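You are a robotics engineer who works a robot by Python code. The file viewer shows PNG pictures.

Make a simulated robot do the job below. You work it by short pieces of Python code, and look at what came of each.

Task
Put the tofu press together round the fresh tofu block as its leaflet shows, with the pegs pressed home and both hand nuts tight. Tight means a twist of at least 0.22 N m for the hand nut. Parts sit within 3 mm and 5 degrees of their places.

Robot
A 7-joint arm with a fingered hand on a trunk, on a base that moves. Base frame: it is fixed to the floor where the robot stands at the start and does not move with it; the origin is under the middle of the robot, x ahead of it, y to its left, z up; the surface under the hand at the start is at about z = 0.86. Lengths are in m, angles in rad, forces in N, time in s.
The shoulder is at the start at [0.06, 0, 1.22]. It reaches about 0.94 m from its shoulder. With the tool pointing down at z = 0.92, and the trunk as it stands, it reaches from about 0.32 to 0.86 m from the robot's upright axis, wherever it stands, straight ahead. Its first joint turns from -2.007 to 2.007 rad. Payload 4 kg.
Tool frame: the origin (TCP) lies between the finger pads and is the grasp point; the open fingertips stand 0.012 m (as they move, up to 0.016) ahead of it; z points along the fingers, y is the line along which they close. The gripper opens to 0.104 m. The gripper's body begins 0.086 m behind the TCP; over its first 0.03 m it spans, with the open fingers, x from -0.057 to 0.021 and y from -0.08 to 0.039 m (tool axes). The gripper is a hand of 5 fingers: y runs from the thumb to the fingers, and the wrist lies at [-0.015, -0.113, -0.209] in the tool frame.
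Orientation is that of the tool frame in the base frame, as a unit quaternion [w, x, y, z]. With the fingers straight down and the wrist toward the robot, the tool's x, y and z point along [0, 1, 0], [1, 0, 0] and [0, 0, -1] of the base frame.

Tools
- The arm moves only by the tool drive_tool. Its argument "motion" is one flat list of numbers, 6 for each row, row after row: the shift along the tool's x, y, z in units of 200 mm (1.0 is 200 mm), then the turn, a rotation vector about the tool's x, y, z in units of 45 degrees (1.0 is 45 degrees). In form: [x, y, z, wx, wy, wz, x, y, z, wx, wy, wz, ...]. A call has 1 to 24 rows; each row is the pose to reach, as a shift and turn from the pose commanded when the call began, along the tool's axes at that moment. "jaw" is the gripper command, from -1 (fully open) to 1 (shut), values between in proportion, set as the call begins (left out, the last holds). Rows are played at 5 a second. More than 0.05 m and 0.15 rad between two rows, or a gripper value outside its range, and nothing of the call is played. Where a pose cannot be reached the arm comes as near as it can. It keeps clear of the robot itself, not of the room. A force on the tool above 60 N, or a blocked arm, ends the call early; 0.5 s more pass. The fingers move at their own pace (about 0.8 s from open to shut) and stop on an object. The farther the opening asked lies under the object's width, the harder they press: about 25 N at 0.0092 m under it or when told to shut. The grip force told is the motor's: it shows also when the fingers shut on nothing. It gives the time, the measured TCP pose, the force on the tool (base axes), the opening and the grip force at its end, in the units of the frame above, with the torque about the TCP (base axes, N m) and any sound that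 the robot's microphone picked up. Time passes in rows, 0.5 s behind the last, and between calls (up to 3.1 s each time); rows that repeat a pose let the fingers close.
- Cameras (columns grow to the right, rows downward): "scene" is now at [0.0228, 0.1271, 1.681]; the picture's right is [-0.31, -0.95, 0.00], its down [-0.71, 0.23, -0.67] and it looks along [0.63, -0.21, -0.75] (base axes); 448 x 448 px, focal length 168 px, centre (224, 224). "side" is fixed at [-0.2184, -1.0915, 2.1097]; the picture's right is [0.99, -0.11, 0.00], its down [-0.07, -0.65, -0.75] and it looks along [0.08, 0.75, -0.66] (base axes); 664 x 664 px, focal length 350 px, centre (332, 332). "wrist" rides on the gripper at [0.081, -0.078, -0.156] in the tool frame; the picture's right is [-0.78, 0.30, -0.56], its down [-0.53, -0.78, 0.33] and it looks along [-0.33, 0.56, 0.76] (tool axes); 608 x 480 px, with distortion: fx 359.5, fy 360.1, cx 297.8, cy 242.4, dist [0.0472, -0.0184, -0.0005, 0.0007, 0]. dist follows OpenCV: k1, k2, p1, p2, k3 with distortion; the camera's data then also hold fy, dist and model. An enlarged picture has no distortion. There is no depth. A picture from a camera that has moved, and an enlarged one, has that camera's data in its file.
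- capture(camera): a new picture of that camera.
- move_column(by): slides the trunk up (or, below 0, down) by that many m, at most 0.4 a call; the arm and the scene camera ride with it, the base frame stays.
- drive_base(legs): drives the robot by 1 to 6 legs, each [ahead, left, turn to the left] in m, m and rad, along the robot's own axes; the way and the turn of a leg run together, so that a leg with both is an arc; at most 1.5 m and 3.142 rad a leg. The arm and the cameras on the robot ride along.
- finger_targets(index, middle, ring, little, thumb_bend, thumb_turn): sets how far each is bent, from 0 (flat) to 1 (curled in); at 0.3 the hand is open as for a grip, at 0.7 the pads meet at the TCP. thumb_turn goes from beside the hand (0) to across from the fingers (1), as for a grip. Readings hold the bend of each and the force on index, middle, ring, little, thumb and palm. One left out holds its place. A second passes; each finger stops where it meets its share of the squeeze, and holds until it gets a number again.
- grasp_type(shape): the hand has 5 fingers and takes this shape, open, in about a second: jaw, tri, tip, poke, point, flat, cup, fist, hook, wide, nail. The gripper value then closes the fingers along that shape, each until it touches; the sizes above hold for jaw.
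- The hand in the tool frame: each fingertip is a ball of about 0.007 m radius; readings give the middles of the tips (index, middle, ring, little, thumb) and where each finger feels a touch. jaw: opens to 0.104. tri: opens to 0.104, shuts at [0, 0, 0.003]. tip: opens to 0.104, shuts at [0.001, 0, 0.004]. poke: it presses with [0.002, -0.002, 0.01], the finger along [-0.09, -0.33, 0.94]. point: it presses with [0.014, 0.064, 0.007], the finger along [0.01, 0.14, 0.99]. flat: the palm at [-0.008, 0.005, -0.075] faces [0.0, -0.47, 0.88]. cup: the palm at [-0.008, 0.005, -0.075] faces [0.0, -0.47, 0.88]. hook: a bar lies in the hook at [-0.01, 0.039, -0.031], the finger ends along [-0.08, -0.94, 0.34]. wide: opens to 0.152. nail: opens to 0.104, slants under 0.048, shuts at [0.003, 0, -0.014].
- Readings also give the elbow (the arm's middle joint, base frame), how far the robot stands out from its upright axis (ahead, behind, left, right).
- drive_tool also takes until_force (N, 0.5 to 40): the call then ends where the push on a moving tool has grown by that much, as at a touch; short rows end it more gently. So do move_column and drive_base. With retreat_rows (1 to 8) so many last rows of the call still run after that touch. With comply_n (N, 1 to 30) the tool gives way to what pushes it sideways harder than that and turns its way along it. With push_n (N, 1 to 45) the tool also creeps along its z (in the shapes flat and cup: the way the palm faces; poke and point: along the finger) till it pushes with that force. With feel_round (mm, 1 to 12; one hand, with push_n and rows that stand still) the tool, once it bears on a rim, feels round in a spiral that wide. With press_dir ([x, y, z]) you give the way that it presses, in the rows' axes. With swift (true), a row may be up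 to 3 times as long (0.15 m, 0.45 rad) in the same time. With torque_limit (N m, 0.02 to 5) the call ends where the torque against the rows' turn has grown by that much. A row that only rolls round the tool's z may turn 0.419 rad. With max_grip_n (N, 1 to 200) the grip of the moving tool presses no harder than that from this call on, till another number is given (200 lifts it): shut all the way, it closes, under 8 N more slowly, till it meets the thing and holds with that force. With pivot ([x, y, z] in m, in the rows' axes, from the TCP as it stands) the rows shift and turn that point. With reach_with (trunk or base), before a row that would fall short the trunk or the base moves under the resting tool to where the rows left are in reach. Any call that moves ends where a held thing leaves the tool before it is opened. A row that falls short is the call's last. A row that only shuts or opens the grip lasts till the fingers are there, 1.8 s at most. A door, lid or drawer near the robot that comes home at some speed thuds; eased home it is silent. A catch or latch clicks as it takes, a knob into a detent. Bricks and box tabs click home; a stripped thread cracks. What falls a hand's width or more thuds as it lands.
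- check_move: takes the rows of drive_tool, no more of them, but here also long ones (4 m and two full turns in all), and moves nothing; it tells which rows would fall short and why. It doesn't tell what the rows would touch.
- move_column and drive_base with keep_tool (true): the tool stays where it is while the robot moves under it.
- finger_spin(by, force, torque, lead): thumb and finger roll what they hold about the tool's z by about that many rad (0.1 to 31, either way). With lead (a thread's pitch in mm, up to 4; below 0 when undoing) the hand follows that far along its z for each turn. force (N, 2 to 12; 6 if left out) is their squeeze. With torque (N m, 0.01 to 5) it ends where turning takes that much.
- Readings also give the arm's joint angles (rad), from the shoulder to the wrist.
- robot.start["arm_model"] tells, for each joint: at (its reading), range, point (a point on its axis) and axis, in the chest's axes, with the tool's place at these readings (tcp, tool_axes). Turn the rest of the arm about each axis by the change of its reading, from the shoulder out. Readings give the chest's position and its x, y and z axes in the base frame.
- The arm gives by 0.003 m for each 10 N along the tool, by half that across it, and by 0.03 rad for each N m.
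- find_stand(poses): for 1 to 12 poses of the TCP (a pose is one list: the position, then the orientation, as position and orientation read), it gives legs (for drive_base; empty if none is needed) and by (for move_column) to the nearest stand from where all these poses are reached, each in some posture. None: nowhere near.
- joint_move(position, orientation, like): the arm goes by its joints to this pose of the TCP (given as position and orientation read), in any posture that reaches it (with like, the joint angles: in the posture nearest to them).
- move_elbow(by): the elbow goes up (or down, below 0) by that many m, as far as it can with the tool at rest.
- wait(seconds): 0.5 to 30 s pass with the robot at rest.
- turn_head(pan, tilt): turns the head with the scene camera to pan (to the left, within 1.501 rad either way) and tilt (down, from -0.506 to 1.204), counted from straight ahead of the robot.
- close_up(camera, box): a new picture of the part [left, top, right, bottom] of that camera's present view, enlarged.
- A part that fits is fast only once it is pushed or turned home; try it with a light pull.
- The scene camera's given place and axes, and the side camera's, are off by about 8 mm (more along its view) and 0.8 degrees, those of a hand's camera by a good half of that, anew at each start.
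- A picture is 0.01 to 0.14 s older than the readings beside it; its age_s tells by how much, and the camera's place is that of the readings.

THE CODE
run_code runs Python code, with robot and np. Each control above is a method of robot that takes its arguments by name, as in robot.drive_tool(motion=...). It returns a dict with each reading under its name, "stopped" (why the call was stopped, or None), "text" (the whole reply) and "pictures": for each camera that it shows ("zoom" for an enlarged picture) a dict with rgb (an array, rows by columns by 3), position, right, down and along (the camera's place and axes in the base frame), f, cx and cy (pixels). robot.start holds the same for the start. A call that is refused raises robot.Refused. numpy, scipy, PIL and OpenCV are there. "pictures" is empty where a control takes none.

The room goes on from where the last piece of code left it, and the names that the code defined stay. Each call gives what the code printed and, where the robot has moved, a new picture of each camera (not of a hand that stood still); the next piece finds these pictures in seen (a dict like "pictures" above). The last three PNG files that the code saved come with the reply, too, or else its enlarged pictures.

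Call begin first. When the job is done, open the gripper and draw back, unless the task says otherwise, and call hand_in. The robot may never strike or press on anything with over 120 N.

Request:
begin()

```text
The code runs in /workdir/runs/start0.
t: 0.0
position: [0.4802, -0.0235, 1.142]
orientation: [0.0, 0.707, 0.707, -0.001]
ft_force: [0.0, 0.0, -0.9]
ft_torque: [0.0, -0.02, -0.01]
opening: 0.1035
gripper_force: 0.0
shape: jaw
bend: [0.3, 0.3, 0.3, 0.3, 0.3, 0.97]
finger forces: [0.1, 0.1, 0.0, 0.0, 0.0, 0.1]
fingertips: [[0.0054, 0.0571, 0.0032], [-0.0112, 0.0586, 0.0038], [-0.0281, 0.0589, 0.0002], [-0.0433, 0.0565, -0.0185], [0.0002, -0.0596, 0.0017]]
joint angles: [0.454, 0.098, 0.339, 2.143, 0.164, 0.267, -0.271]
elbow: [0.0911, -0.0144, 1.5668]
trunk travel left (down, up): [-0.8, 0.19]
robot x, y, heading: [0.0014, -0.0015, -0.004]
stands out: [0.556, 0.276, 0.276, 0.276]
chest position: [0.0008, 0.0009, 1.2196]
chest axes: [[1.0, 0.0, -0.0008], [0.0, 1.0, -0.0005], [0.0008, 0.0005, 1.0]]
head pan, tilt: [-0.316, 0.841]
at 0 s; pictures: scene, wrist, side
```

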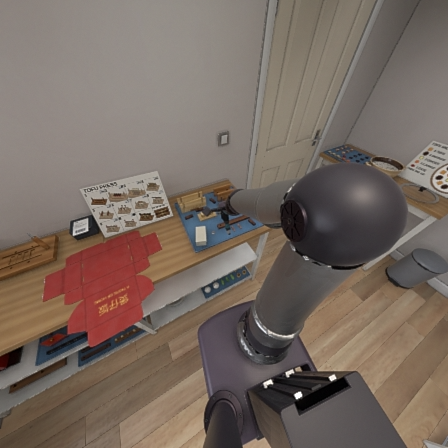

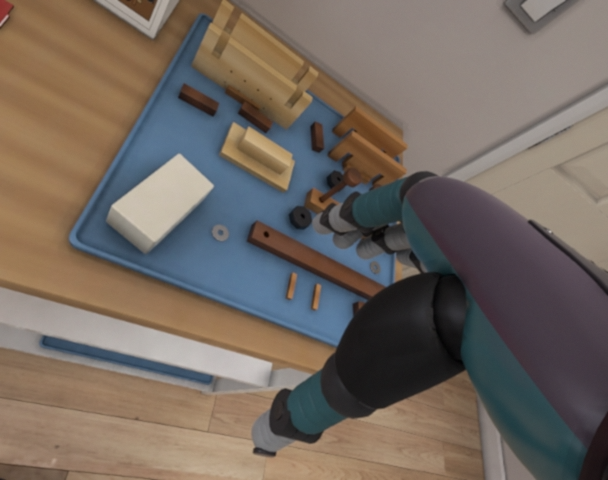

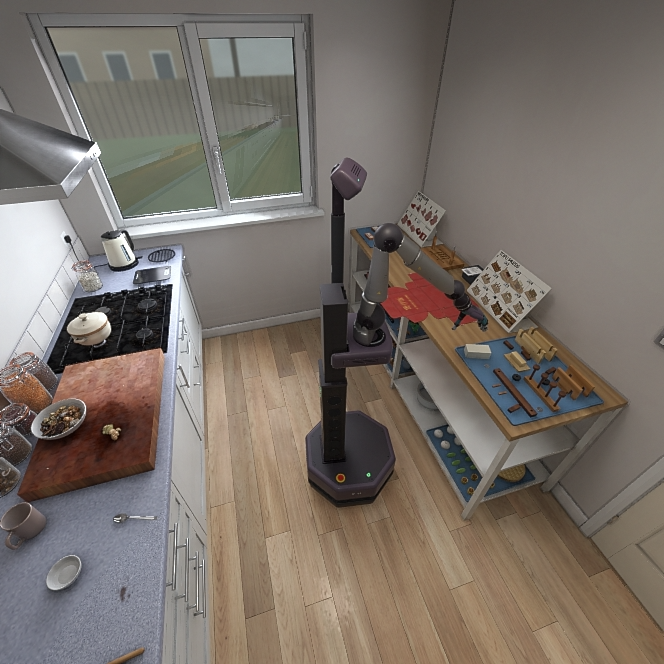

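```python
import time
print({k:(v if k!='pictures' else None) for k,v in robot.start.items() if k!='text'})
from PIL import Image
def save(p,name,scale=1):
    im=Image.fromarray(np.asarray(p['rgb']).astype(np.uint8))
    if scale!=1: im=im.resize((int(im.width*scale),int(im.height*scale)),Image.LANCZOS)
    im.save(name)
r=robot.close_up(camera='scene',box=[75,160,180,245]);save(r['pictures']['zoom'],'a.png')
print({k:v for k,v in r['pictures']['zoom'].items() if k!='rgb'}, r['pictures']['zoom']['rgb'].shape)
r=robot.close_up(camera='side',box=[460,240,560,340]);save(r['pictures']['zoom'],'b.png')
r=robot.close_up(camera='side',box=[450,310,610,440]);save(r['pictures']['zoom'],'c.png')
```

```text
{'stopped': None, 't': 0.0, 'position': [0.4802, -0.0235, 1.142], 'orientation': [0.0, 0.707, 0.707, -0.001], 'ft_force': [0.0, 0.0, -0.9], 'ft_torque': [0.0, -0.02, -0.01], 'opening': 0.1035, 'gripper_force': 0.0, 'shape': 'jaw', 'bend': [0.3, 0.3, 0.3, 0.3, 0.3, 0.97], 'finger forces': [0.1, 0.1, 0.0, 0.0, 0.0, 0.1], 'fingertips': [[0.0054, 0.0571, 0.0032], [-0.0112, 0.0586, 0.0038], [-0.0281, 0.0589, 0.0002], [-0.0433, 0.0565, -0.0185], [0.0002, -0.0596, 0.0017]], 'joint angles': [0.454, 0.098, 0.339, 2.143, 0.164, 0.267, -0.271], 'elbow': [0.0911, -0.0144, 1.5668], 'trunk travel left (down, up)': [-0.8, 0.19], 'robot x, y, heading': [0.0014, -0.0015, -0.004], 'stands out': [0.556, 0.276, 0.276, 0.276], 'chest position': [0.0008, 0.0009, 1.2196], 'chest axes': [[1.0, 0.0, -0.0008], [0.0, 1.0, -0.0005], [0.0008, 0.0005, 1.0]], 'head pan, tilt': [-0.316, 0.841], 'pictures': None, 'arm_model': {'at': [0.45309, 0.09861, 0.33877, 2.14361, 0.16336, 0.26686, -0.27], 'range': [[-1.95477, 1.95477], [-0.31416, 2.70526], [-2.56563, 2.56563], [0.03491, 2.6529], [-2.86234, 2.86234], [-2.00713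, 2.00713], [-3.00197, 3.00197]], 'point': [[0.0591, -0.0006, -0.0998], [0.059, -0.0006, 0.0002], [0.0682, -0.0052, 0.1047], [0.0897, -0.0159, 0.3485], [0.1775, -0.0238, 0.2794], [0.364, -0.0406, 0.1326], [0.4062, -0.0406, 0.0767]], 'axis': [[0.0008, 0.0005, -1.0], [0.4378, 0.8991, 0.0008], [0.0877, -0.0436, 0.9952], [0.1156, 0.9927, 0.0333], [0.7839, -0.0706, -0.6168], [0.2133, 0.9637, 0.1608], [0.6024, -0.0002, -0.7982]], 'slides': [False, False, False, False, False, False, False], 'tcp': [0.4777, -0.0256, -0.0765], 'tool_axes': [[0.0004, 1.0, 0.0001], [1.0, -0.0004, 0.0007], [0.0007, 0.0001, -1.0]]}}
{'position': array([0.0228, 0.1271, 1.681 ]), 'right': array([-3.109e-01, -9.504e-01,  7.000e-04]), 'down': array([-0.7088,  0.2314, -0.6664]), 'along': array([ 0.6332, -0.2077, -0.7456]), 'f': 717.6, 'cx': 635.7, 'cy': 315.7, 'age_s': 0.027} (448, 448, 3)
at 0 s; pictures: a.png, b.png, c.png
```

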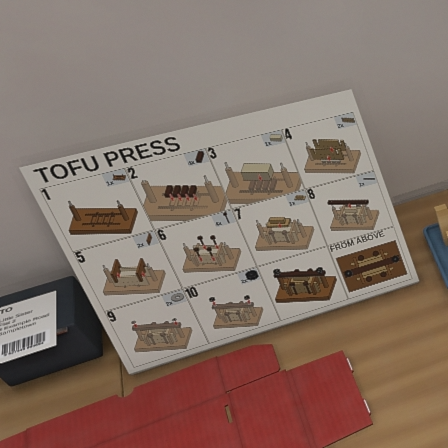

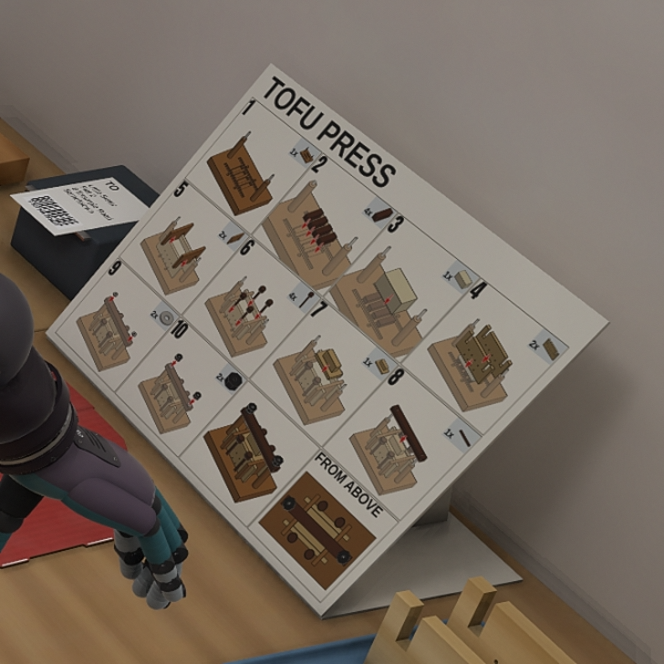

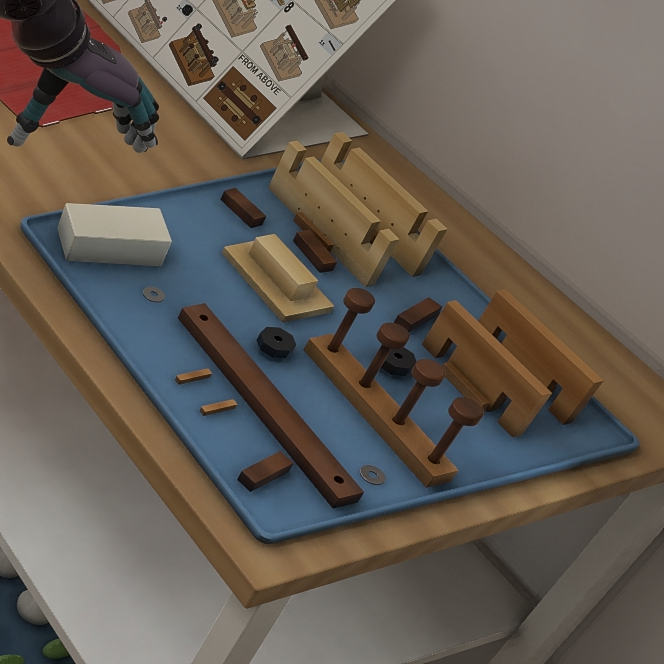

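```python
r=robot.close_up(camera='scene',box=[0,200,110,310]);save(r['pictures']['zoom'],'a.png',1.5)
r=robot.close_up(camera='side',box=[340,180,500,340]);save(r['pictures']['zoom'],'b.png')
r=robot.close_up(camera='scene',box=[170,165,275,270]);save(r['pictures']['zoom'],'c.png',1.5)
```

```text
at 0 s; pictures: a.png, b.png, c.png
```

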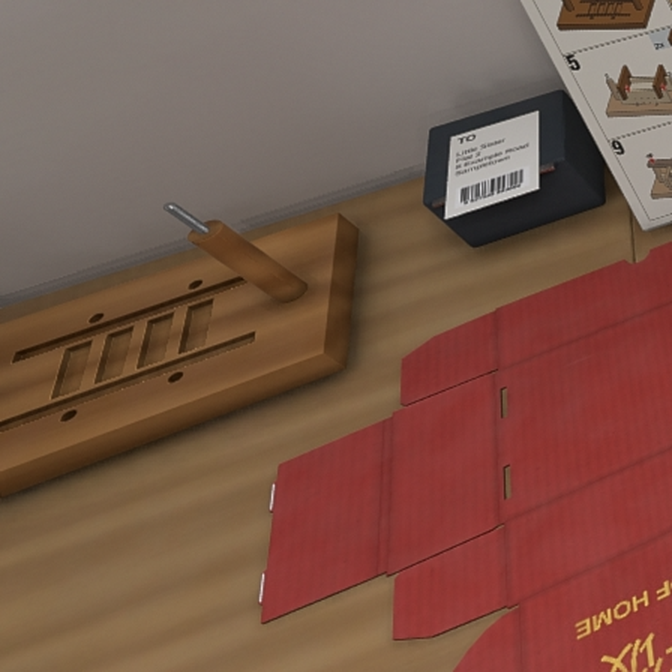

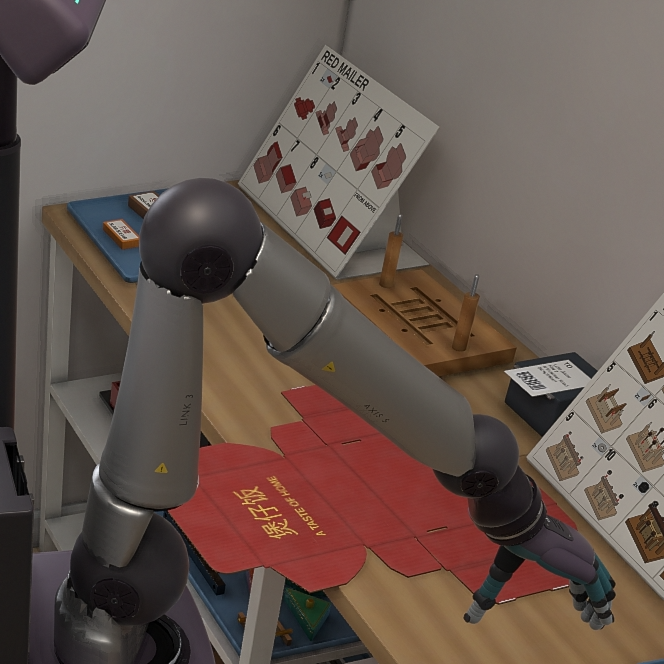

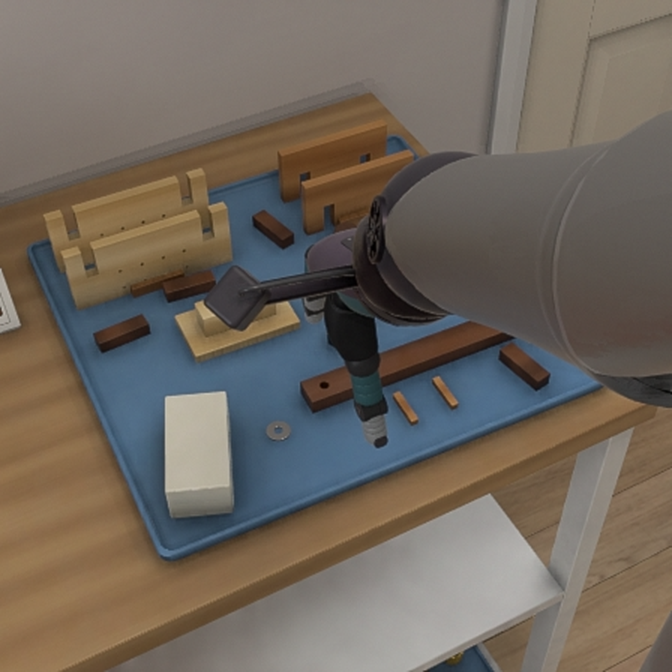

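```python
import cv2
from scipy.spatial.transform import Rotation as Rot
np.set_printoptions(precision=4,suppress=True,linewidth=160)
def q2R(q): return Rot.from_quat([q[1],q[2],q[3],q[0]]).as_matrix()
def R2q(R):
    x,y,z,w=Rot.from_matrix(R).as_quat(); return [float(w),float(x),float(y),float(z)]
def camR(p): 
    M=np.array([p['right'],p['down'],p['along']]).T
    u,s,vt=np.linalg.svd(M); return u@vt
def ray(p,u,v):
    if 'dist' in p and p['dist'] is not None:
        K=np.array([[p['f'],0,p['cx']],[0,p.get('fy',p['f']),p['cy']],[0,0,1]],float)
        xy=cv2.undistortPoints(np.array([[[u,v]]],float),K,np.array(p['dist'],float))[0,0]
    else: xy=[(u-p['cx'])/p['f'],(v-p['cy'])/p.get('fy',p['f'])]
    d=camR(p)@np.array([xy[0],xy[1],1.]); return d/np.linalg.norm(d)
def onz(p,u,v,z):
    d=ray(p,u,v); o=np.array(p['position']); return o+d*(z-o[2])/d[2]
def proj(p,P):
    P=np.atleast_2d(np.array(P,float)); c=(P-np.array(p['position']))@camR(p)
    x=c[:,0]/c[:,2];y=c[:,1]/c[:,2]
    if 'dist' in p and p['dist'] is not None:
        k1,k2,p1,p2,k3=p['dist'];r2=x*x+y*y;k=1+k1*r2+k2*r2*r2+k3*r2**3
        x,y=x*k+2*p1*x*y+p2*(r2+2*x*x), y*k+p1*(r2+2*y*y)+2*p2*x*y
    return np.c_[p['f']*x+p['cx'],p.get('fy',p['f'])*y+p['cy']]
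def tri(obs):
    A=np.zeros((3,3));b=np.zeros(3)
    for p,u,v in obs:
        d=ray(p,u,v);M=np.eye(3)-np.outer(d,d);A+=M;b+=M@np.array(p['position'])
    X=np.linalg.solve(A,b)
    return X,[float(np.linalg.norm(np.cross(ray(p,u,v),X-np.array(p['position'])))) for p,u,v in obs]
S0=robot.start['pictures']
for k in S0: print(k,{a:b for a,b in S0[k].items() if a!='rgb'})
sc,sd,wr=S0['scene'],S0['side'],S0['wrist']
def z2(box,n,u,v): 
    w=max(box[2]-box[0],box[3]-box[1]);cx=(box[0]+box[2])/2;cy=(box[1]+box[3])/2
    return cx+(u-n/2)*w/n, cy+(v-n/2)*w/n
for name,a,b in [('TL',(20,167),(271,64)),('TR',(352,90),(609,322)),('BR',(419,281),(321,616)),('BL',(130,374),(47,338))]:
    print(name,tri([(sc,*z2([75,160,180,245],448,*a)),(sd,*z2([460,240,560,340],664,*b))]))
for name,a,b in [('tray near left',(165,556),(22,218)),('tofu top',(167,489),(60,228))]:
    print(name,tri([(sc,*z2([170,165,275,270],672,*a)),(sd,*z2([450,310,610,440],664,*b))]))
for name,a,b in [('stud',(168,206),(476,276)),('base corner',(339,213),(516,346))]:
    print(name,tri([(sc,*z2([0,200,110,310],672,*a)),(sd,*z2([340,180,500,340],664,*b))]))
for uv in [(247,607),(663,460),(0,255),(22,218),(265,541),(638,444)]:
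    print(uv,onz(sd,*z2([450,310,610,440],664,*uv),0.86))
for uv in [(42,207),(336,284),(430,264),(516,346),(428,370)]:
    print(uv,onz(sd,*z2([340,180,500,340],664,*uv),0.87))
```

```text
scene {'position': array([0.0228, 0.1271, 1.681 ]), 'right': array([-0.3109, -0.9504,  0.0007]), 'down': array([-0.7088,  0.2314, -0.6664]), 'along': array([ 0.6332, -0.2077, -0.7456]), 'f': 168.2, 'cx': 224.0, 'cy': 224.0, 'age_s': 0.027}
wrist {'position': array([0.4009, 0.0556, 1.2971]), 'right': array([ 0.2944, -0.7761,  0.5577]), 'down': array([-0.7781, -0.5335, -0.3316]), 'along': array([ 0.5548, -0.3363, -0.761 ]), 'f': 359.5, 'cx': 297.8, 'cy': 242.4, 'fy': 360.1, 'dist': array([ 0.0472, -0.0184, -0.0005,  0.0007,  0.    ]), 'model': 'radial', 'age_s': 0.021}
side {'position': array([-0.2184, -1.0915,  2.1097]), 'right': array([ 0.9937, -0.1121,  0.    ]), 'down': array([-0.0738, -0.6543, -0.7526]), 'along': array([ 0.0844,  0.7479, -0.6585]), 'f': 349.6, 'cx': 332.0, 'cy': 332.0, 'age_s': 0.024}
TL (array([0.9623, 0.6295, 1.1341]), [0.0010134354262081918, 0.0010134354262075252])
TR (array([1.0273, 0.2248, 1.1304]), [0.0003808483661444342, 0.0003808483661448582])
BR (array([0.8822, 0.2039, 0.8723]), [0.002413960115427046, 0.0024139601154269255])
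BL (array([0.8238, 0.6127, 0.8696]), [0.0034764888466238533, 0.0034764888466240164])
tray near left (array([0.5518, 0.1178, 0.8793]), [0.0023173075101925117, 0.002317307510192441])
tofu top (array([0.6037, 0.1007, 0.8826]), [0.014685544388746578, 0.014685544388746662])
stud (array([0.8054, 0.8779, 1.0357]), [0.001865660270435641, 0.0018656602704355113])
base corner (array([0.8974, 0.8663, 0.9116]), [0.0010844438877407076, 0.0010844438877411103])
(247, 607) [ 0.5729 -0.4113  0.86  ]
(663, 460) [ 1.0938 -0.2956  0.86  ]
(0, 255) [0.5103 0.0759 0.86  ]
(22, 218) [0.5611 0.1354 0.86  ]
(265, 541) [ 0.6273 -0.3429  0.86  ]
(638, 444) [ 1.082  -0.2733  0.86  ]
(42, 207) [0.2266 1.546  0.87  ]
(336, 284) [0.7009 1.1771 0.87  ]
(430, 264) [0.8945 1.232  0.87  ]
(516, 346) [0.9346 0.9326 0.87  ]
(428, 370) [0.7615 0.8749 0.87  ]
at 0 s; pictures: none, as the robot has not moved
```

```python
ST={'r':robot.start}
def upd(r):
    if 'position' in r: ST['r']=r
    return r
def pose():
    r=ST['r']; return np.array(r['position'],float), q2R(r['orientation'])
def Rz(deg): return Rot.from_euler('z',deg,degrees=True).as_matrix()
def Rx(deg): return Rot.from_euler('x',deg,degrees=True).as_matrix()
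def Ry(deg): return Rot.from_euler('y',deg,degrees=True).as_matrix()
RD=np.array([[0,1,0],[1,0,0],[0,0,-1.]]).T
def rows_for(way,step=0.04,astep=0.12,p0=None,R0=None):
    if p0 is None: p0,R0=pose()
    rows=[];pa,Ra=p0,R0
    for p,R in way:
        p=pa if p is None else np.array(p,float); R=Ra if R is None else R
        rv=Rot.from_matrix(Ra.T@R).as_rotvec()
        n=max(1,int(np.ceil(np.linalg.norm(p-pa)/step)),int(np.ceil(np.linalg.norm(rv)/astep)))
        for i in range(1,n+1):
            pi=pa+(p-pa)*i/n; Ri=Ra@Rot.from_rotvec(rv*i/n).as_matrix()
            rows.append(np.r_[R0.T@(pi-p0)/0.2, Rot.from_matrix(R0.T@Ri).as_rotvec()/(np.pi/4)])
        pa,Ra=p,R
    return rows
def brief(r,tag=''):
    print(tag,'t',r.get('t'),'p',r.get('position'),'q',r.get('orientation'),'F',r.get('ft_force'),'T',r.get('ft_torque'),'op',r.get('opening'),'g',r.get('gripper_force'),'stop',r.get('stopped'))
    first=[l for l in r['text'].split('\n') if not any(l.startswith(k+':') for k in r.keys())]
    if first: print('   ',' | '.join(first))
def flat(rows): return [float(x) for r in rows for x in r]
def go(p=None,R=None,step=0.04,astep=0.12,quiet=False,hold=0,**kw):
    p0,R0=pose()
    p=p0 if p is None else np.array(p,float); R=R0 if R is None else R
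    while True:
        rows=rows_for([(p,R)],step,astep)
        last=len(rows)+hold<=24
        rows=rows[:24]
        if last: rows+= [rows[-1]]*hold
        r=upd(robot.drive_tool(motion=flat(rows),**kw))
        if last or r['stopped']: break
    if not quiet or r['stopped']: brief(r)
    return r
def chk(p,R):
    p0,R0=pose()
    rows=rows_for([(p,R)],0.1,0.3)
    r=robot.check_move(motion=flat(rows)); print(r['text']); return r
chk([0.62,0.25,1.15],Rz(10)@RD)
r=go([0.62,0.25,1.15],Rz(10)@RD)
print(r['text']); print(r['pictures'].keys())
```

```text
every row is in reach
fingertips at the last pose, as now bent (base frame): [[0.675, 0.264, 1.149], [0.679, 0.248, 1.148], [0.682, 0.231, 1.152], [0.682, 0.216, 1.17], [0.56, 0.238, 1.149]]
 t 3.0 p [0.6189, 0.2494, 1.1516] q [0.0, 0.642, 0.767, -0.001] F [0.5, -0.4, 0.0] T [-0.04, -0.02, -0.02] op 0.1035 g 0.1 stop None
t: 3.0
position: [0.6189, 0.2494, 1.1516]
orientation: [0.0, 0.642, 0.767, -0.001]
ft_force: [0.5, -0.4, 0.0]
ft_torque: [-0.04, -0.02, -0.02]
opening: 0.1035
gripper_force: 0.1
shape: jaw
bend: [0.3, 0.3, 0.3, 0.3, 0.3, 0.97]
finger forces: [0.0, 0.1, 0.2, 0.1, 0.0, 0.0]
fingertips: [[0.0054, 0.0571, 0.0032], [-0.0112, 0.0586, 0.0038], [-0.0281, 0.0589, 0.0002], [-0.0433, 0.0565, -0.0185], [0.0002, -0.0596, 0.0017]]
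joint angles: [-0.354, 0.553, 0.127, 1.48, -0.461, 0.524, 0.595]
elbow: [0.231, 0.063, 1.5187]
joints allow a turn about the tool's z of: [1.92, -2.269]
trunk travel left (down, up): [-0.8, 0.19]
robot x, y, heading: [0.0014, -0.0015, -0.004]
stands out: [0.697, 0.276, 0.281, 0.276]
chest position: [0.0009, 0.0018, 1.219]
chest axes: [[1.0, 0.0, -0.0015], [0.0, 1.0, -0.0013], [0.0015, 0.0013, 1.0]]
head pan, tilt: [-0.316, 0.841]
dict_keys([])
at 3 s; pictures: scene, wrist, side
```

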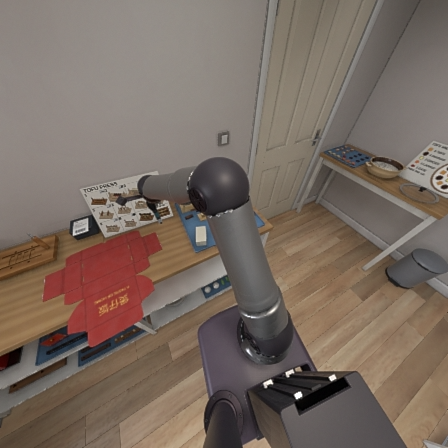

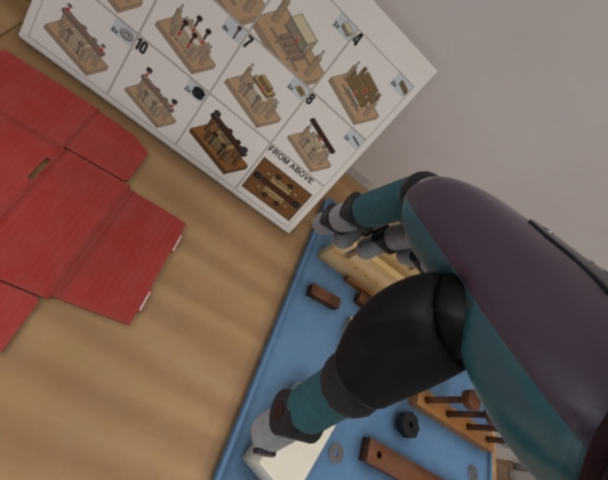

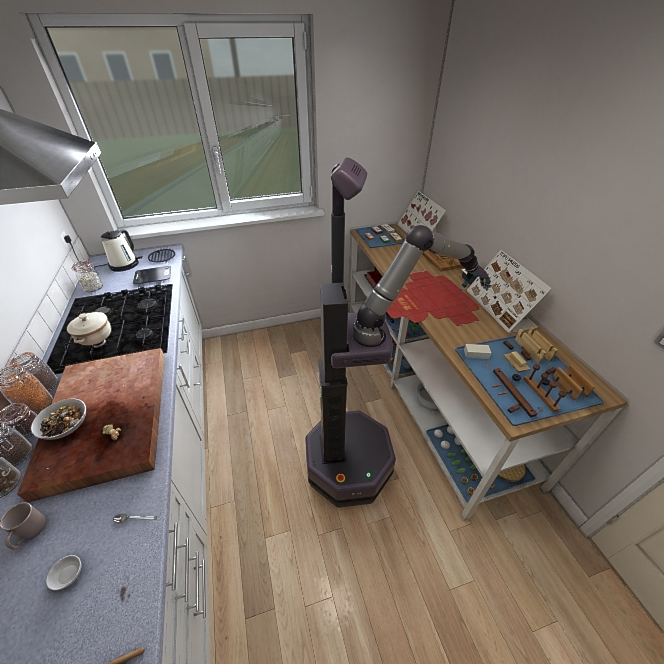

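```python
Rl=Rz(25)@Ry(-18)@RD
chk([0.72,0.34,1.10],Rl)
r=go([0.72,0.34,1.10],Rl)
w=robot.capture(camera='wrist')['pictures']['wrist']
LC=np.array([[0.9623,0.6295,1.1341],[1.0273,0.2248,1.1304],[0.8822,0.2039,0.8723],[0.8238,0.6127,0.8696]])
print(proj(w,LC))
```

```text
every row is in reach
fingertips at the last pose, as now bent (base frame): [[0.768, 0.368, 1.116], [0.777, 0.353, 1.115], [0.783, 0.337, 1.119], [0.782, 0.32, 1.136], [0.67, 0.316, 1.08]]
 t 4.6 p [0.721, 0.3398, 1.1006] q [0.085, 0.532, 0.832, 0.132] F [0.3, -0.8, 0.6] T [0.02, 0.01, 0.02] op 0.1037 g 0.1 stop None
[[231.8124 -41.4279]
 [488.5056 235.4728]
 [310.8829 406.227 ]
 [ 47.0899 168.3105]]
at 5 s; pictures: scene, wrist, side
```

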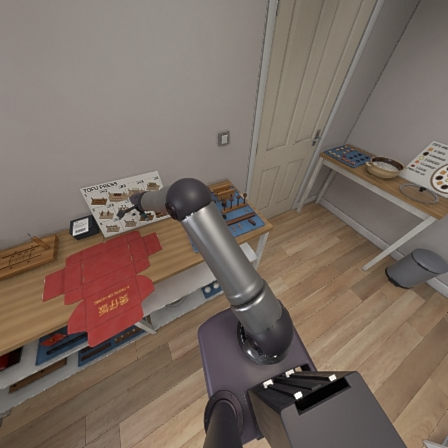

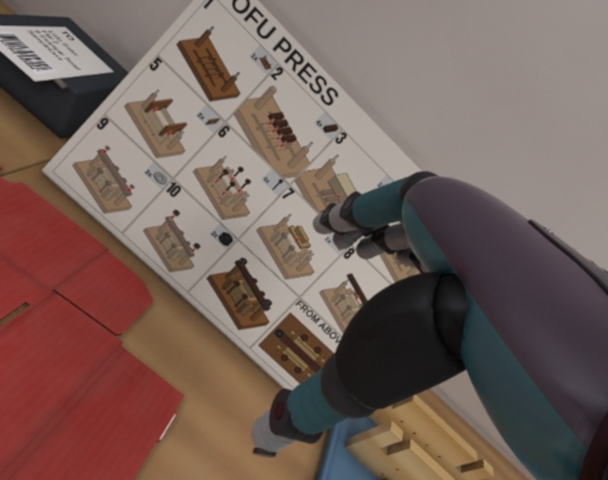

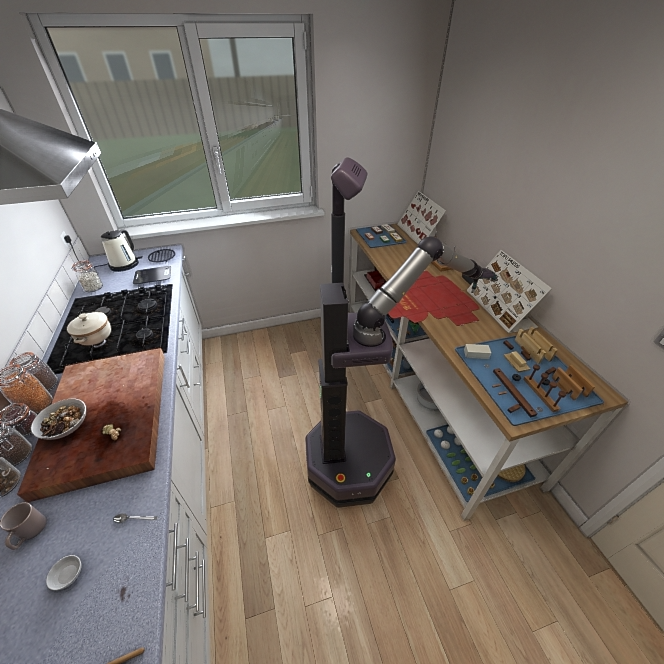

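```python
def zoom(cam,box):
    return robot.close_up(camera=cam,box=[int(round(b)) for b in box])['pictures']['zoom']
def warp_plane(p,O,ex,ey,W,H):
    # O top-left 3D, ex,ey full edge vectors
    g=np.stack(np.meshgrid((np.arange(W)+.5)/W,(np.arange(H)+.5)/H),-1).reshape(-1,2)
    uv=proj(p,O+g[:,:1]*ex+g[:,1:]*ey).reshape(H,W,2).astype(np.float32)
    return cv2.remap(np.asarray(p['rgb']).astype(np.uint8),uv[...,0]-.5,uv[...,1]-.5,cv2.INTER_CUBIC)
def panel(w,i,j,W=520,H=440):
    ex=(LC[1]-LC[0]+LC[2]-LC[3])/2; ey=(LC[3]-LC[0]+LC[2]-LC[1])/2
    O=LC[0]+ex*(0.025+0.2375*j-0.015)+ey*(0.135+0.28*i-0.02); a=ex*(0.2375+0.03); b=ey*(0.28+0.04)
    uv=proj(w,[O,O+a,O+b,O+a+b]); lo=np.maximum(uv.min(0),0);hi=np.minimum(uv.max(0),[608,480])
    z=zoom('wrist',[lo[0],lo[1],hi[0],hi[1]])
    return warp_plane(z,O,a,b,W,H)
P={}
for ij in [(0,0),(0,1),(1,0),(1,1),(1,2),(2,0),(2,1),(2,2)]:
    P[ij]=panel(w,*ij)
Image.fromarray(np.vstack([np.hstack([P[0,0],P[0,1]]),np.hstack([P[1,0],P[1,1]])])).save('a.png')
Image.fromarray(np.vstack([np.hstack([P[1,2],P[2,0]]),np.hstack([P[2,1],P[2,2]])])).save('b.png')
```

```text
at 5 s; pictures: a.png, b.png
```

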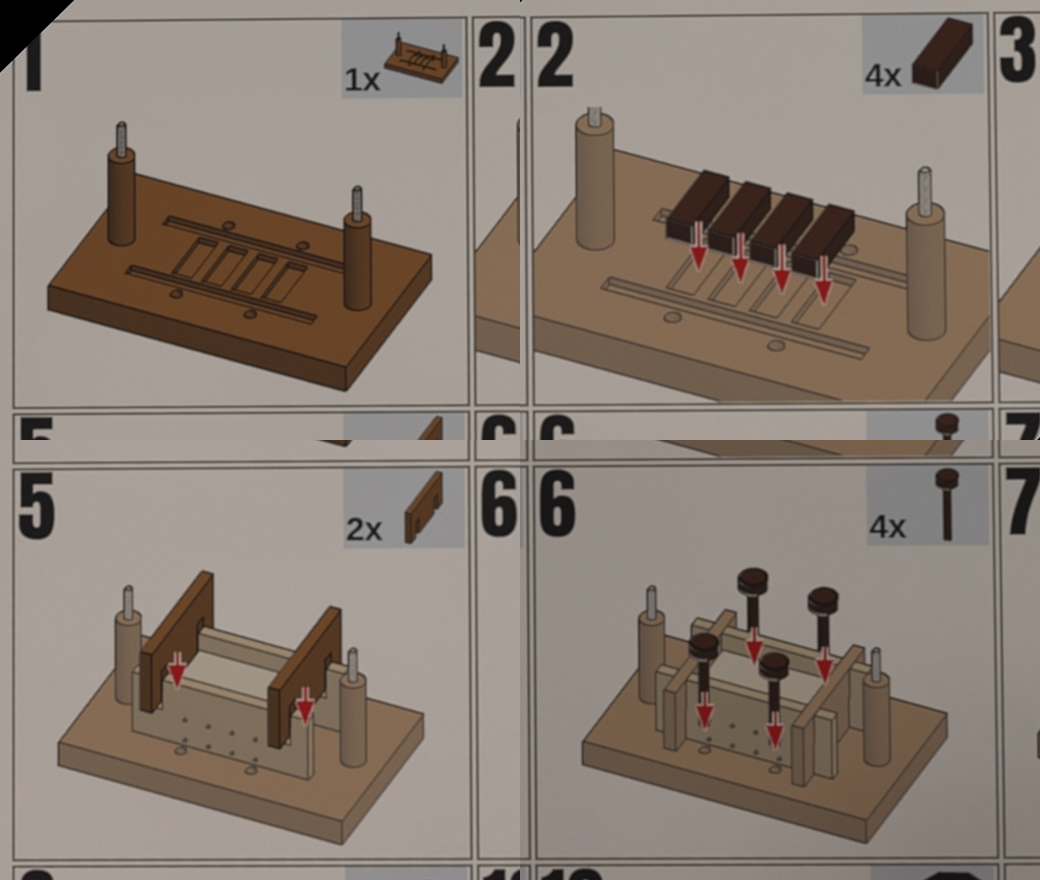

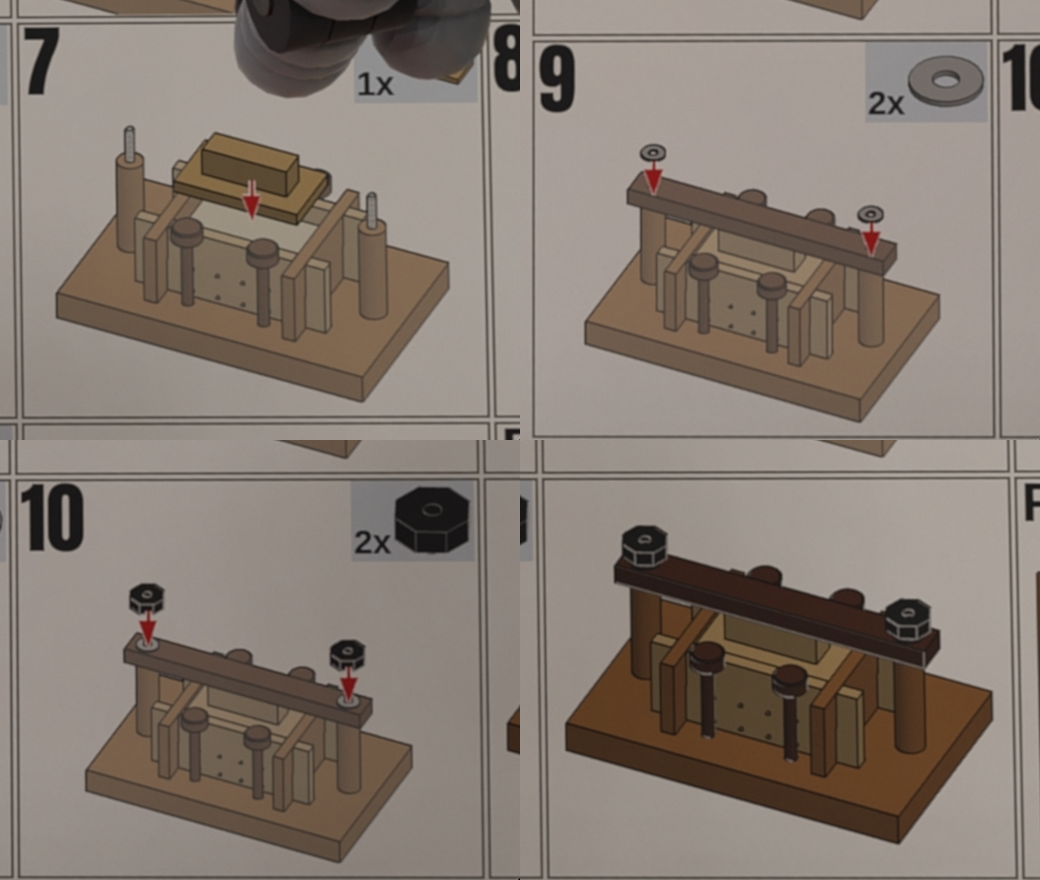

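```python
r=go([0.73,0.17,1.12],Rz(25)@Ry(-15)@RD)
w=robot.capture(camera='wrist')['pictures']['wrist']
for ij in [(0,2),(0,3),(1,3),(2,3)]:
    P[ij]=panel(w,*ij)
Image.fromarray(np.vstack([np.hstack([P[0,2],P[0,3]]),np.hstack([P[1,3],P[2,3]])])).save('a.png')
```

```text
t 6.2 p [0.7281, 0.1692, 1.1186] q [0.071, 0.532, 0.836, 0.114] F [1.1, -0.4, 0.2] T [-0.02, 0.01, -0.03] op 0.1037 g 0.0 stop None
at 6 s; pictures: scene, wrist, side, a.png
```

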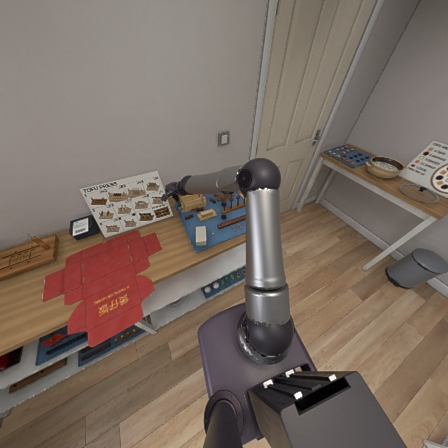

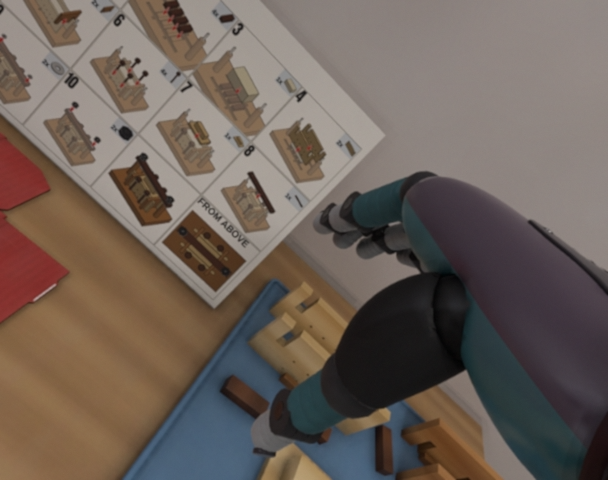

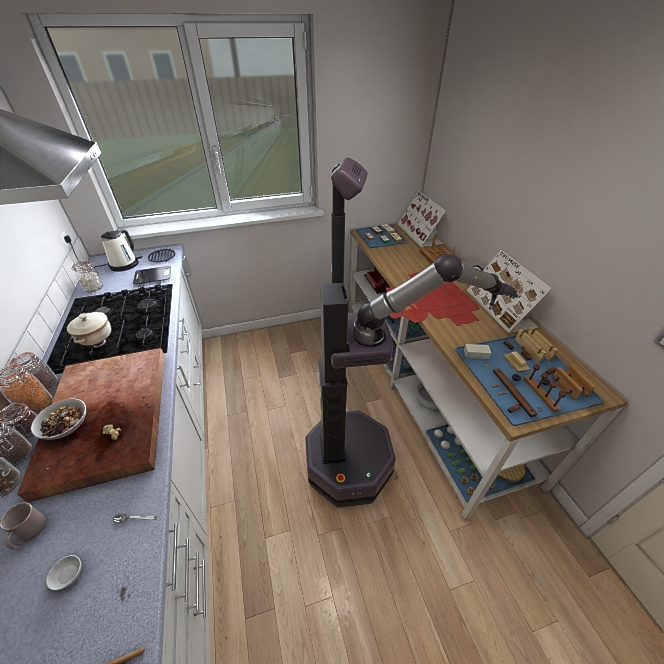

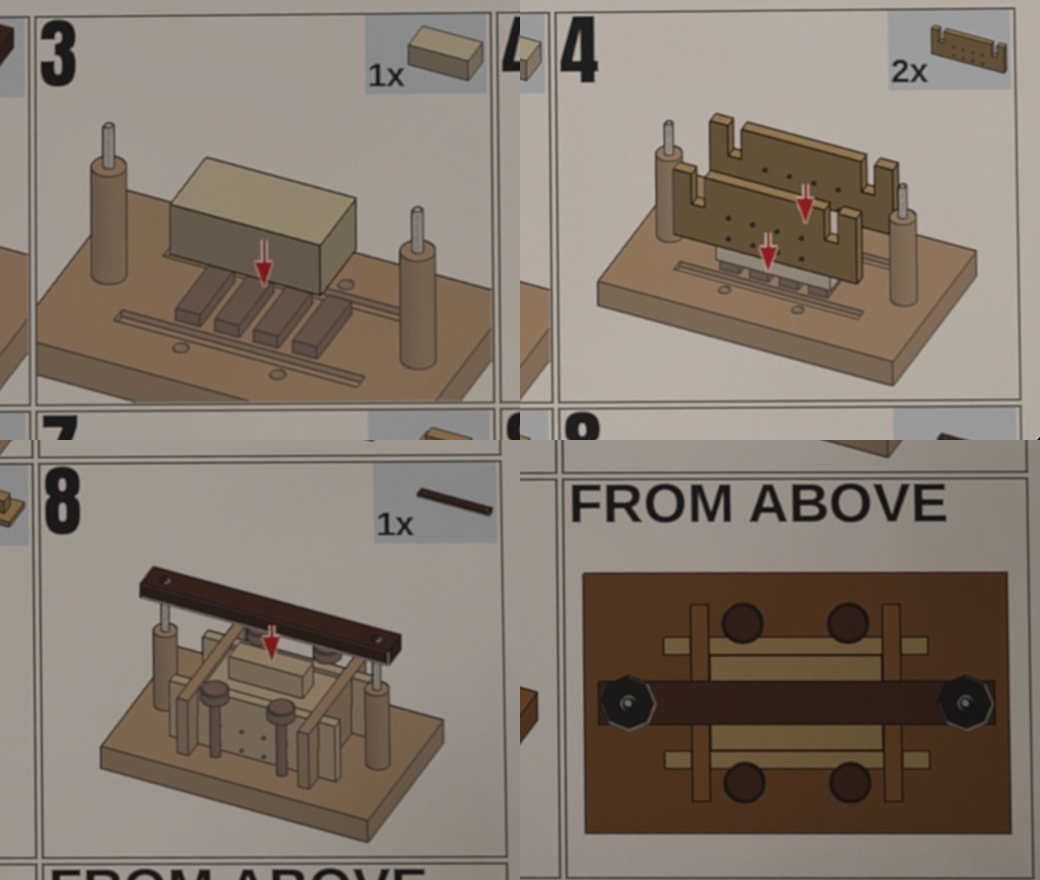

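```python
CAL=[]
def snap_leaf():
    w=robot.capture(camera='wrist')['pictures']['wrist']
    uv=proj(w,LC); lo=np.maximum(uv.min(0),0);hi=np.minimum(uv.max(0),[420,480])
    z=zoom('wrist',[lo[0],lo[1],hi[0],hi[1]])
    CAL.append((dict(ST['r']),w,z)); return w,z
t0=time.time()
w,z=snap_leaf(); print(z['rgb'].shape,{k:v for k,v in z.items() if k!='rgb'})
plist=[([0.70,0.25,1.10],25,-20,0),([0.66,0.30,1.12],50,-15,0),([0.66,0.42,1.12],10,-25,0),([0.62,0.45,1.15],-10,-25,10),([0.68,0.32,1.05],20,-35,-20),([0.66,0.30,1.05],10,-30,25),([0.64,0.18,1.10],45,-30,15),([0.70,0.30,1.22],30,-5,0),([0.68,0.32,1.18],60,0,-20),([0.60,0.28,1.10],25,-25,0)]
for p,yaw,pit,rol in plist:
    R=Rz(yaw)@Ry(pit)@Rx(rol)@RD
    c=robot.check_move(motion=flat(rows_for([(np.array(p),R)],0.1,0.3)))
    if 'every row is in reach' not in c['text']: print('skip',p,c['text'][:200]); continue
    go(p,R,quiet=True,hold=2); snap_leaf()
print(time.time()-t0,len(CAL))
Image.fromarray(np.vstack([np.hstack([cv2.resize(np.asarray(c[2]['rgb']),(300,240)) for c in (CAL+CAL)[i:i+4]]) for i in (0,4,8)])).save('a.png')
```

```text
(480, 608, 3) {'position': array([0.5875, 0.1912, 1.2469]), 'right': array([ 0.4519, -0.6472,  0.614 ]), 'down': array([-0.3742, -0.7622, -0.5281]), 'along': array([ 0.8098,  0.0089, -0.5866]), 'f': 573.2, 'cx': 464.7, 'cy': 380.2, 'age_s': 0.029}
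50.77403020858765 11
at 23 s; pictures: scene, wrist, side, a.png
```

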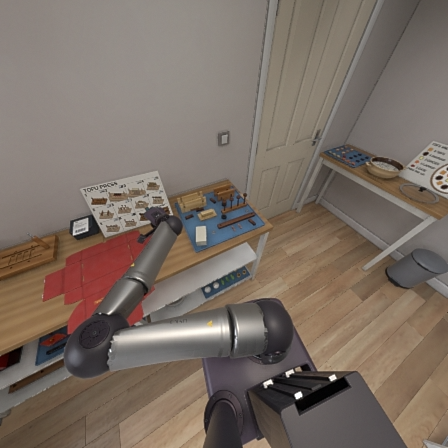

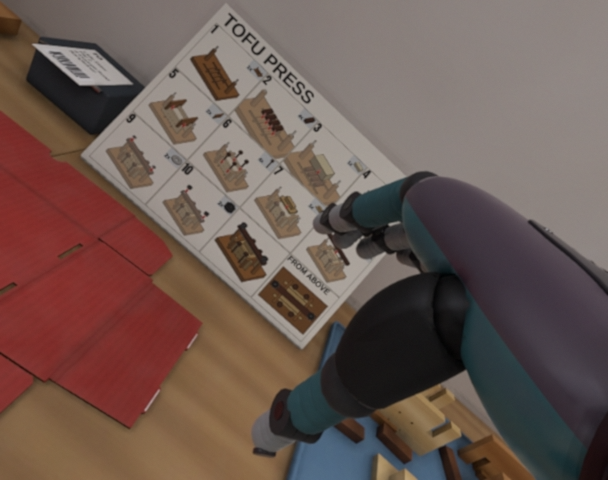

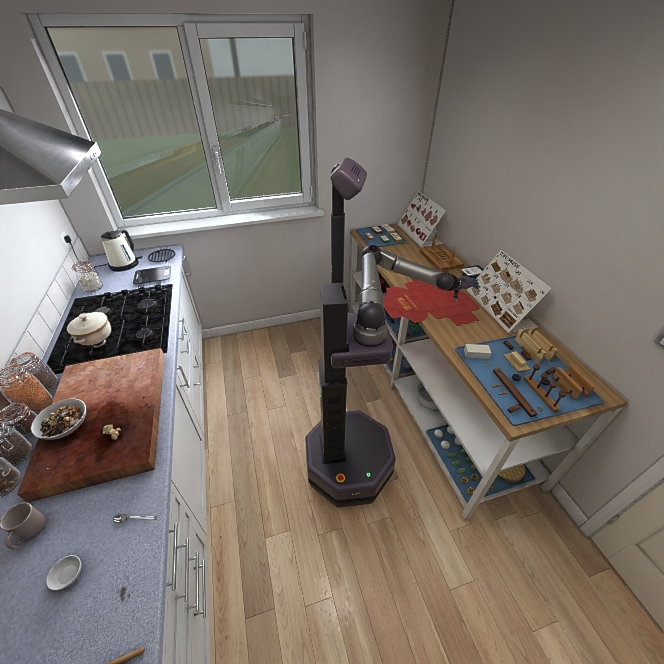

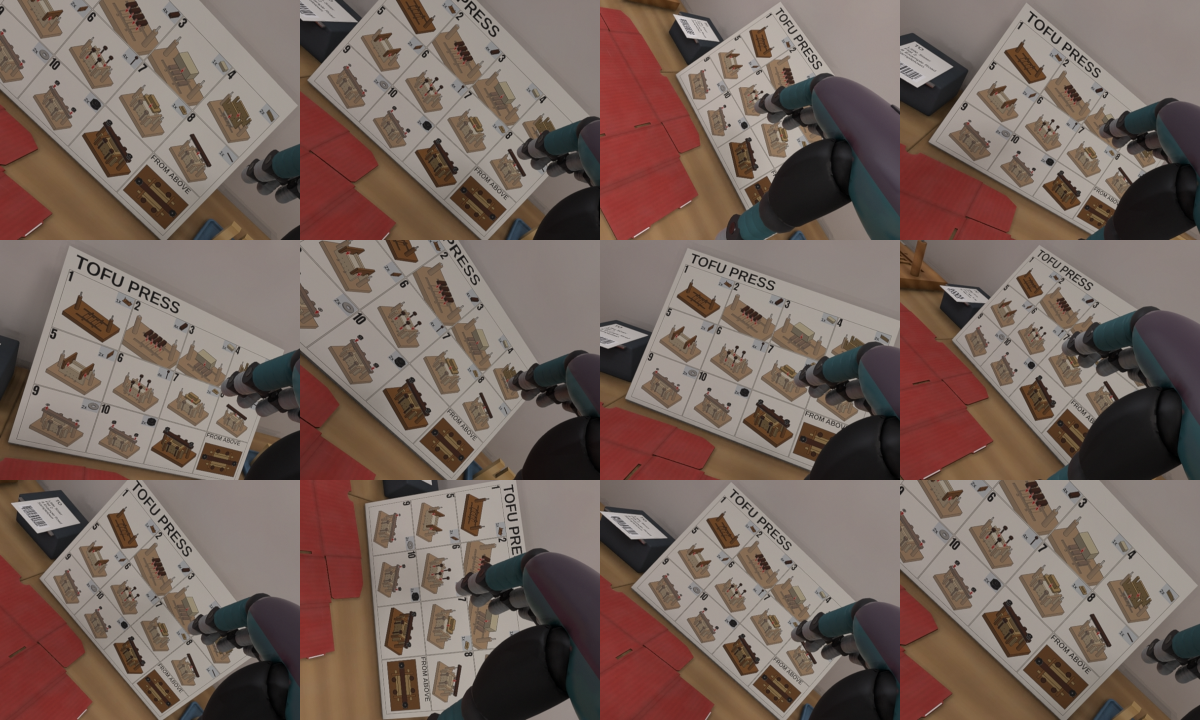

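```python
from scipy.optimize import least_squares
ex=(LC[1]-LC[0]+LC[2]-LC[3])/2; ey=(LC[3]-LC[0]+LC[2]-LC[1])/2
W,H=820,600
rect=[cv2.cvtColor(warp_plane(c[2],LC[0],ex,ey,W,H),cv2.COLOR_RGB2GRAY) for c in CAL]
sift=cv2.SIFT_create(contrastThreshold=0.02)
kd=[sift.detectAndCompute(g,None) for g in rect]
ref=4
Hs=[]
for i,g in enumerate(rect):
    m=cv2.BFMatcher().knnMatch(kd[ref][1],kd[i][1],k=2)
    m=[a for a,b in m if a.distance<0.75*b.distance]
    A=np.float32([kd[ref][0][a.queryIdx].pt for a in m]);B=np.float32([kd[i][0][a.trainIdx].pt for a in m])
    ok=np.linalg.norm(A-B,axis=1)<40
    Hh,inl=cv2.findHomography(A[ok],B[ok],cv2.RANSAC,1.5); Hs.append(Hh); print(i,len(m),inl.sum(),np.mean((B-A)[ok],0))
pts=cv2.goodFeaturesToTrack(rect[ref],250,0.03,18)[:,0]
OBS=[]
for i,g in enumerate(rect):
    gi=cv2.warpPerspective(g,Hs[i],(W,H),flags=cv2.INTER_CUBIC|cv2.WARP_INVERSE_MAP)
    for j,(x,y) in enumerate(pts.astype(int)):
        if x<20 or y<20 or x>W-21 or y>H-21: continue
        T=rect[ref][y-12:y+13,x-12:x+13]; S=gi[y-16:y+17,x-16:x+17]
        if S.min()==0: continue
        c=cv2.matchTemplate(S,T,cv2.TM_CCOEFF_NORMED); a,b=np.unravel_index(c.argmax(),c.shape)
        if c.max()<0.88 or a in(0,8) or b in (0,8): continue
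        dx=b-4+0.5*(c[a,b-1]-c[a,b+1])/(c[a,b-1]-2*c[a,b]+c[a,b+1]); dy=a-4+0.5*(c[a-1,b]-c[a+1,b])/(c[a-1,b]-2*c[a,b]+c[a+1,b])
        q=cv2.perspectiveTransform(np.array([[[x+dx,y+dy]]],float),Hs[i])[0,0]
        X=LC[0]+ex*(q[0]+.5)/W+ey*(q[1]+.5)/H
        OBS.append((i,j,*proj(CAL[i][2],X)[0]))
OBS=np.array(OBS); print(len(OBS),np.bincount(OBS[:,0].astype(int)))
# nominal mount from readings
for r,w,z in CAL:
    Rt=q2R(r['orientation']); print(Rt.T@(w['position']-np.array(r['position'])), Rot.from_matrix(Rt.T@camR(w)).as_rotvec())
```

```text
0 908 604 [ 9.7862 -8.075 ]
1 1193 881 [ 7.1444 -6.0936]
2 697 418 [  4.6089 -11.8248]
3 1107 815 [ 4.3992 -6.1212]
4 2484 2484 [0. 0.]
5 1111 779 [ 4.1096 -4.2089]
6 1136 832 [6.0933 1.1252]
7 863 551 [12.2029 -4.2083]
8 956 668 [  3.7613 -14.5395]
9 915 618 [ -2.79   -23.5336]
10 1040 751 [ 3.6902 -4.4301]
2173 [156 207 158 206 237 186 208 189 217 186 223]
[ 0.0799 -0.0797 -0.1549] [-0.6768  0.6706  2.5084]
[ 0.0806 -0.0797 -0.1554] [-0.6774  0.6686  2.5072]
[ 0.0807 -0.0807 -0.1551] [-0.6743  0.6715  2.5064]
[ 0.0765 -0.0796 -0.1564] [-0.6712  0.6721  2.5073]
[ 0.08   -0.0795 -0.1563] [-0.6737  0.6721  2.5081]
[ 0.0791 -0.0793 -0.1546] [-0.6718  0.673   2.5063]
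[ 0.0798 -0.0791 -0.1564] [-0.6731  0.6697  2.5094]
[ 0.0801 -0.0828 -0.1562] [-0.6726  0.6714  2.5052]
[ 0.0797 -0.0787 -0.1545] [-0.6708  0.6738  2.5072]
[ 0.0817 -0.0784 -0.1574] [-0.6736  0.6717  2.5036]
[ 0.0808 -0.081  -0.1562] [-0.6735  0.6734  2.5049]
at 23 s; pictures: none, as the robot has not moved
```

```python
ii=OBS[:,0].astype(int);jj=OBS[:,1].astype(int)
# step 1: pure photogrammetry on a plane (points planar), gauge by priors
uj=np.unique(jj); jm={j:k for k,j in enumerate(uj)}; jk=np.array([jm[j] for j in jj])
e1=ex/np.linalg.norm(ex); e3=np.cross(ex,ey);e3/=np.linalg.norm(e3); e2=np.cross(e3,e1)
Xp=np.array([[ (ex*(pts[j,0]+.5)/W+ey*(pts[j,1]+.5)/H)@e for e in (e1,e2)] for j in uj])
E=np.array([e1,e2,e3]).T
n=len(CAL)
F=np.array([c[2]['f'] for c in CAL]);CX=np.array([c[2]['cx'] for c in CAL]);CY=np.array([c[2]['cy'] for c in CAL])
C0=np.array([c[2]['position'] for c in CAL]);RC0=np.array([camR(c[2]) for c in CAL])
def unpack(x):
    return x[:6],x[6:12],x[12:12+6*n].reshape(n,6),x[12+6*n:].reshape(-1,2)
def res(x,sp=0.0005,sr=0.001):
    m,pl,d,XY=unpack(x)
    X=LC[0]+pl[:3]+(np.c_[Xp+XY,np.zeros(len(XY))]@E.T)@Rot.from_rotvec(pl[3:]).as_matrix().T
    Rc=RC0@Rot.from_rotvec(m[3:]+d[:,3:]).as_matrix(); C=C0+RC0@m[:3]+d[:,:3]
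    c=np.einsum('nij,ni->nj',Rc[ii],X[jk]-C[ii])
    r=np.c_[F[ii]*c[:,0]/c[:,2]+CX[ii]-OBS[:,2],F[ii]*c[:,1]/c[:,2]+CY[ii]-OBS[:,3]]/0.2
    return np.r_[r.ravel(),(d[:,:3]/sp).ravel(),(d[:,3:]/sr).ravel(),XY.ravel()/0.05,m[:3]/0.005,m[3:]/0.01]
x0=np.zeros(12+6*n+2*len(uj))
t0=time.time()
s=least_squares(res,x0,x_scale='jac',max_nfev=15)
s=least_squares(res,s.x,x_scale='jac',loss='soft_l1',max_nfev=15)
m,pl,d,XY=unpack(s.x); print(time.time()-t0)
print('mount',m*1000); print(d*1000); print('px rms',np.sqrt(np.mean((res(s.x)[:2*len(ii)]*0.2)**2)))
cov=np.linalg.inv(s.jac.T@s.jac); print(np.sqrt(np.diag(cov)[:6])*1000)
```

```text
21.961337089538574
mount [-5.9469  1.0096 -2.3604  8.0384 -2.4617 11.5886]
[[-0.4138 -0.8133 -0.2778  0.711  -0.5893 -0.8537]
 [-0.0933 -0.9007  0.2347  0.1394 -1.4073  1.9007]
 [ 0.453   0.4566  0.0999  0.1537  0.2687 -0.168 ]
 [-0.3949  1.8338  0.2667  0.1322 -0.492   0.4308]
 [ 0.8878 -0.0108 -0.1926  0.5635  0.2331 -0.0868]
 [-0.5262  1.1092  0.0797  0.2701 -0.5267  0.6626]
 [ 0.235  -0.2359 -0.2379 -0.1534  0.5286 -1.4378]
 [ 0.5438  0.5323  0.4457 -0.9825  1.4492  0.7761]
 [-1.4357 -0.383   0.5981 -0.0714  1.4573 -1.4483]
 [-0.2947 -0.25   -1.9242 -0.0191 -0.6639  1.2019]
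 [ 1.1238 -0.0249 -0.2442 -1.1228  0.1601 -0.7381]]
px rms 0.050601332662499554
[0.6852 0.7963 1.7292 1.0431 1.1485 1.2896]
at 23 s; pictures: none, as the robot has not moved
```

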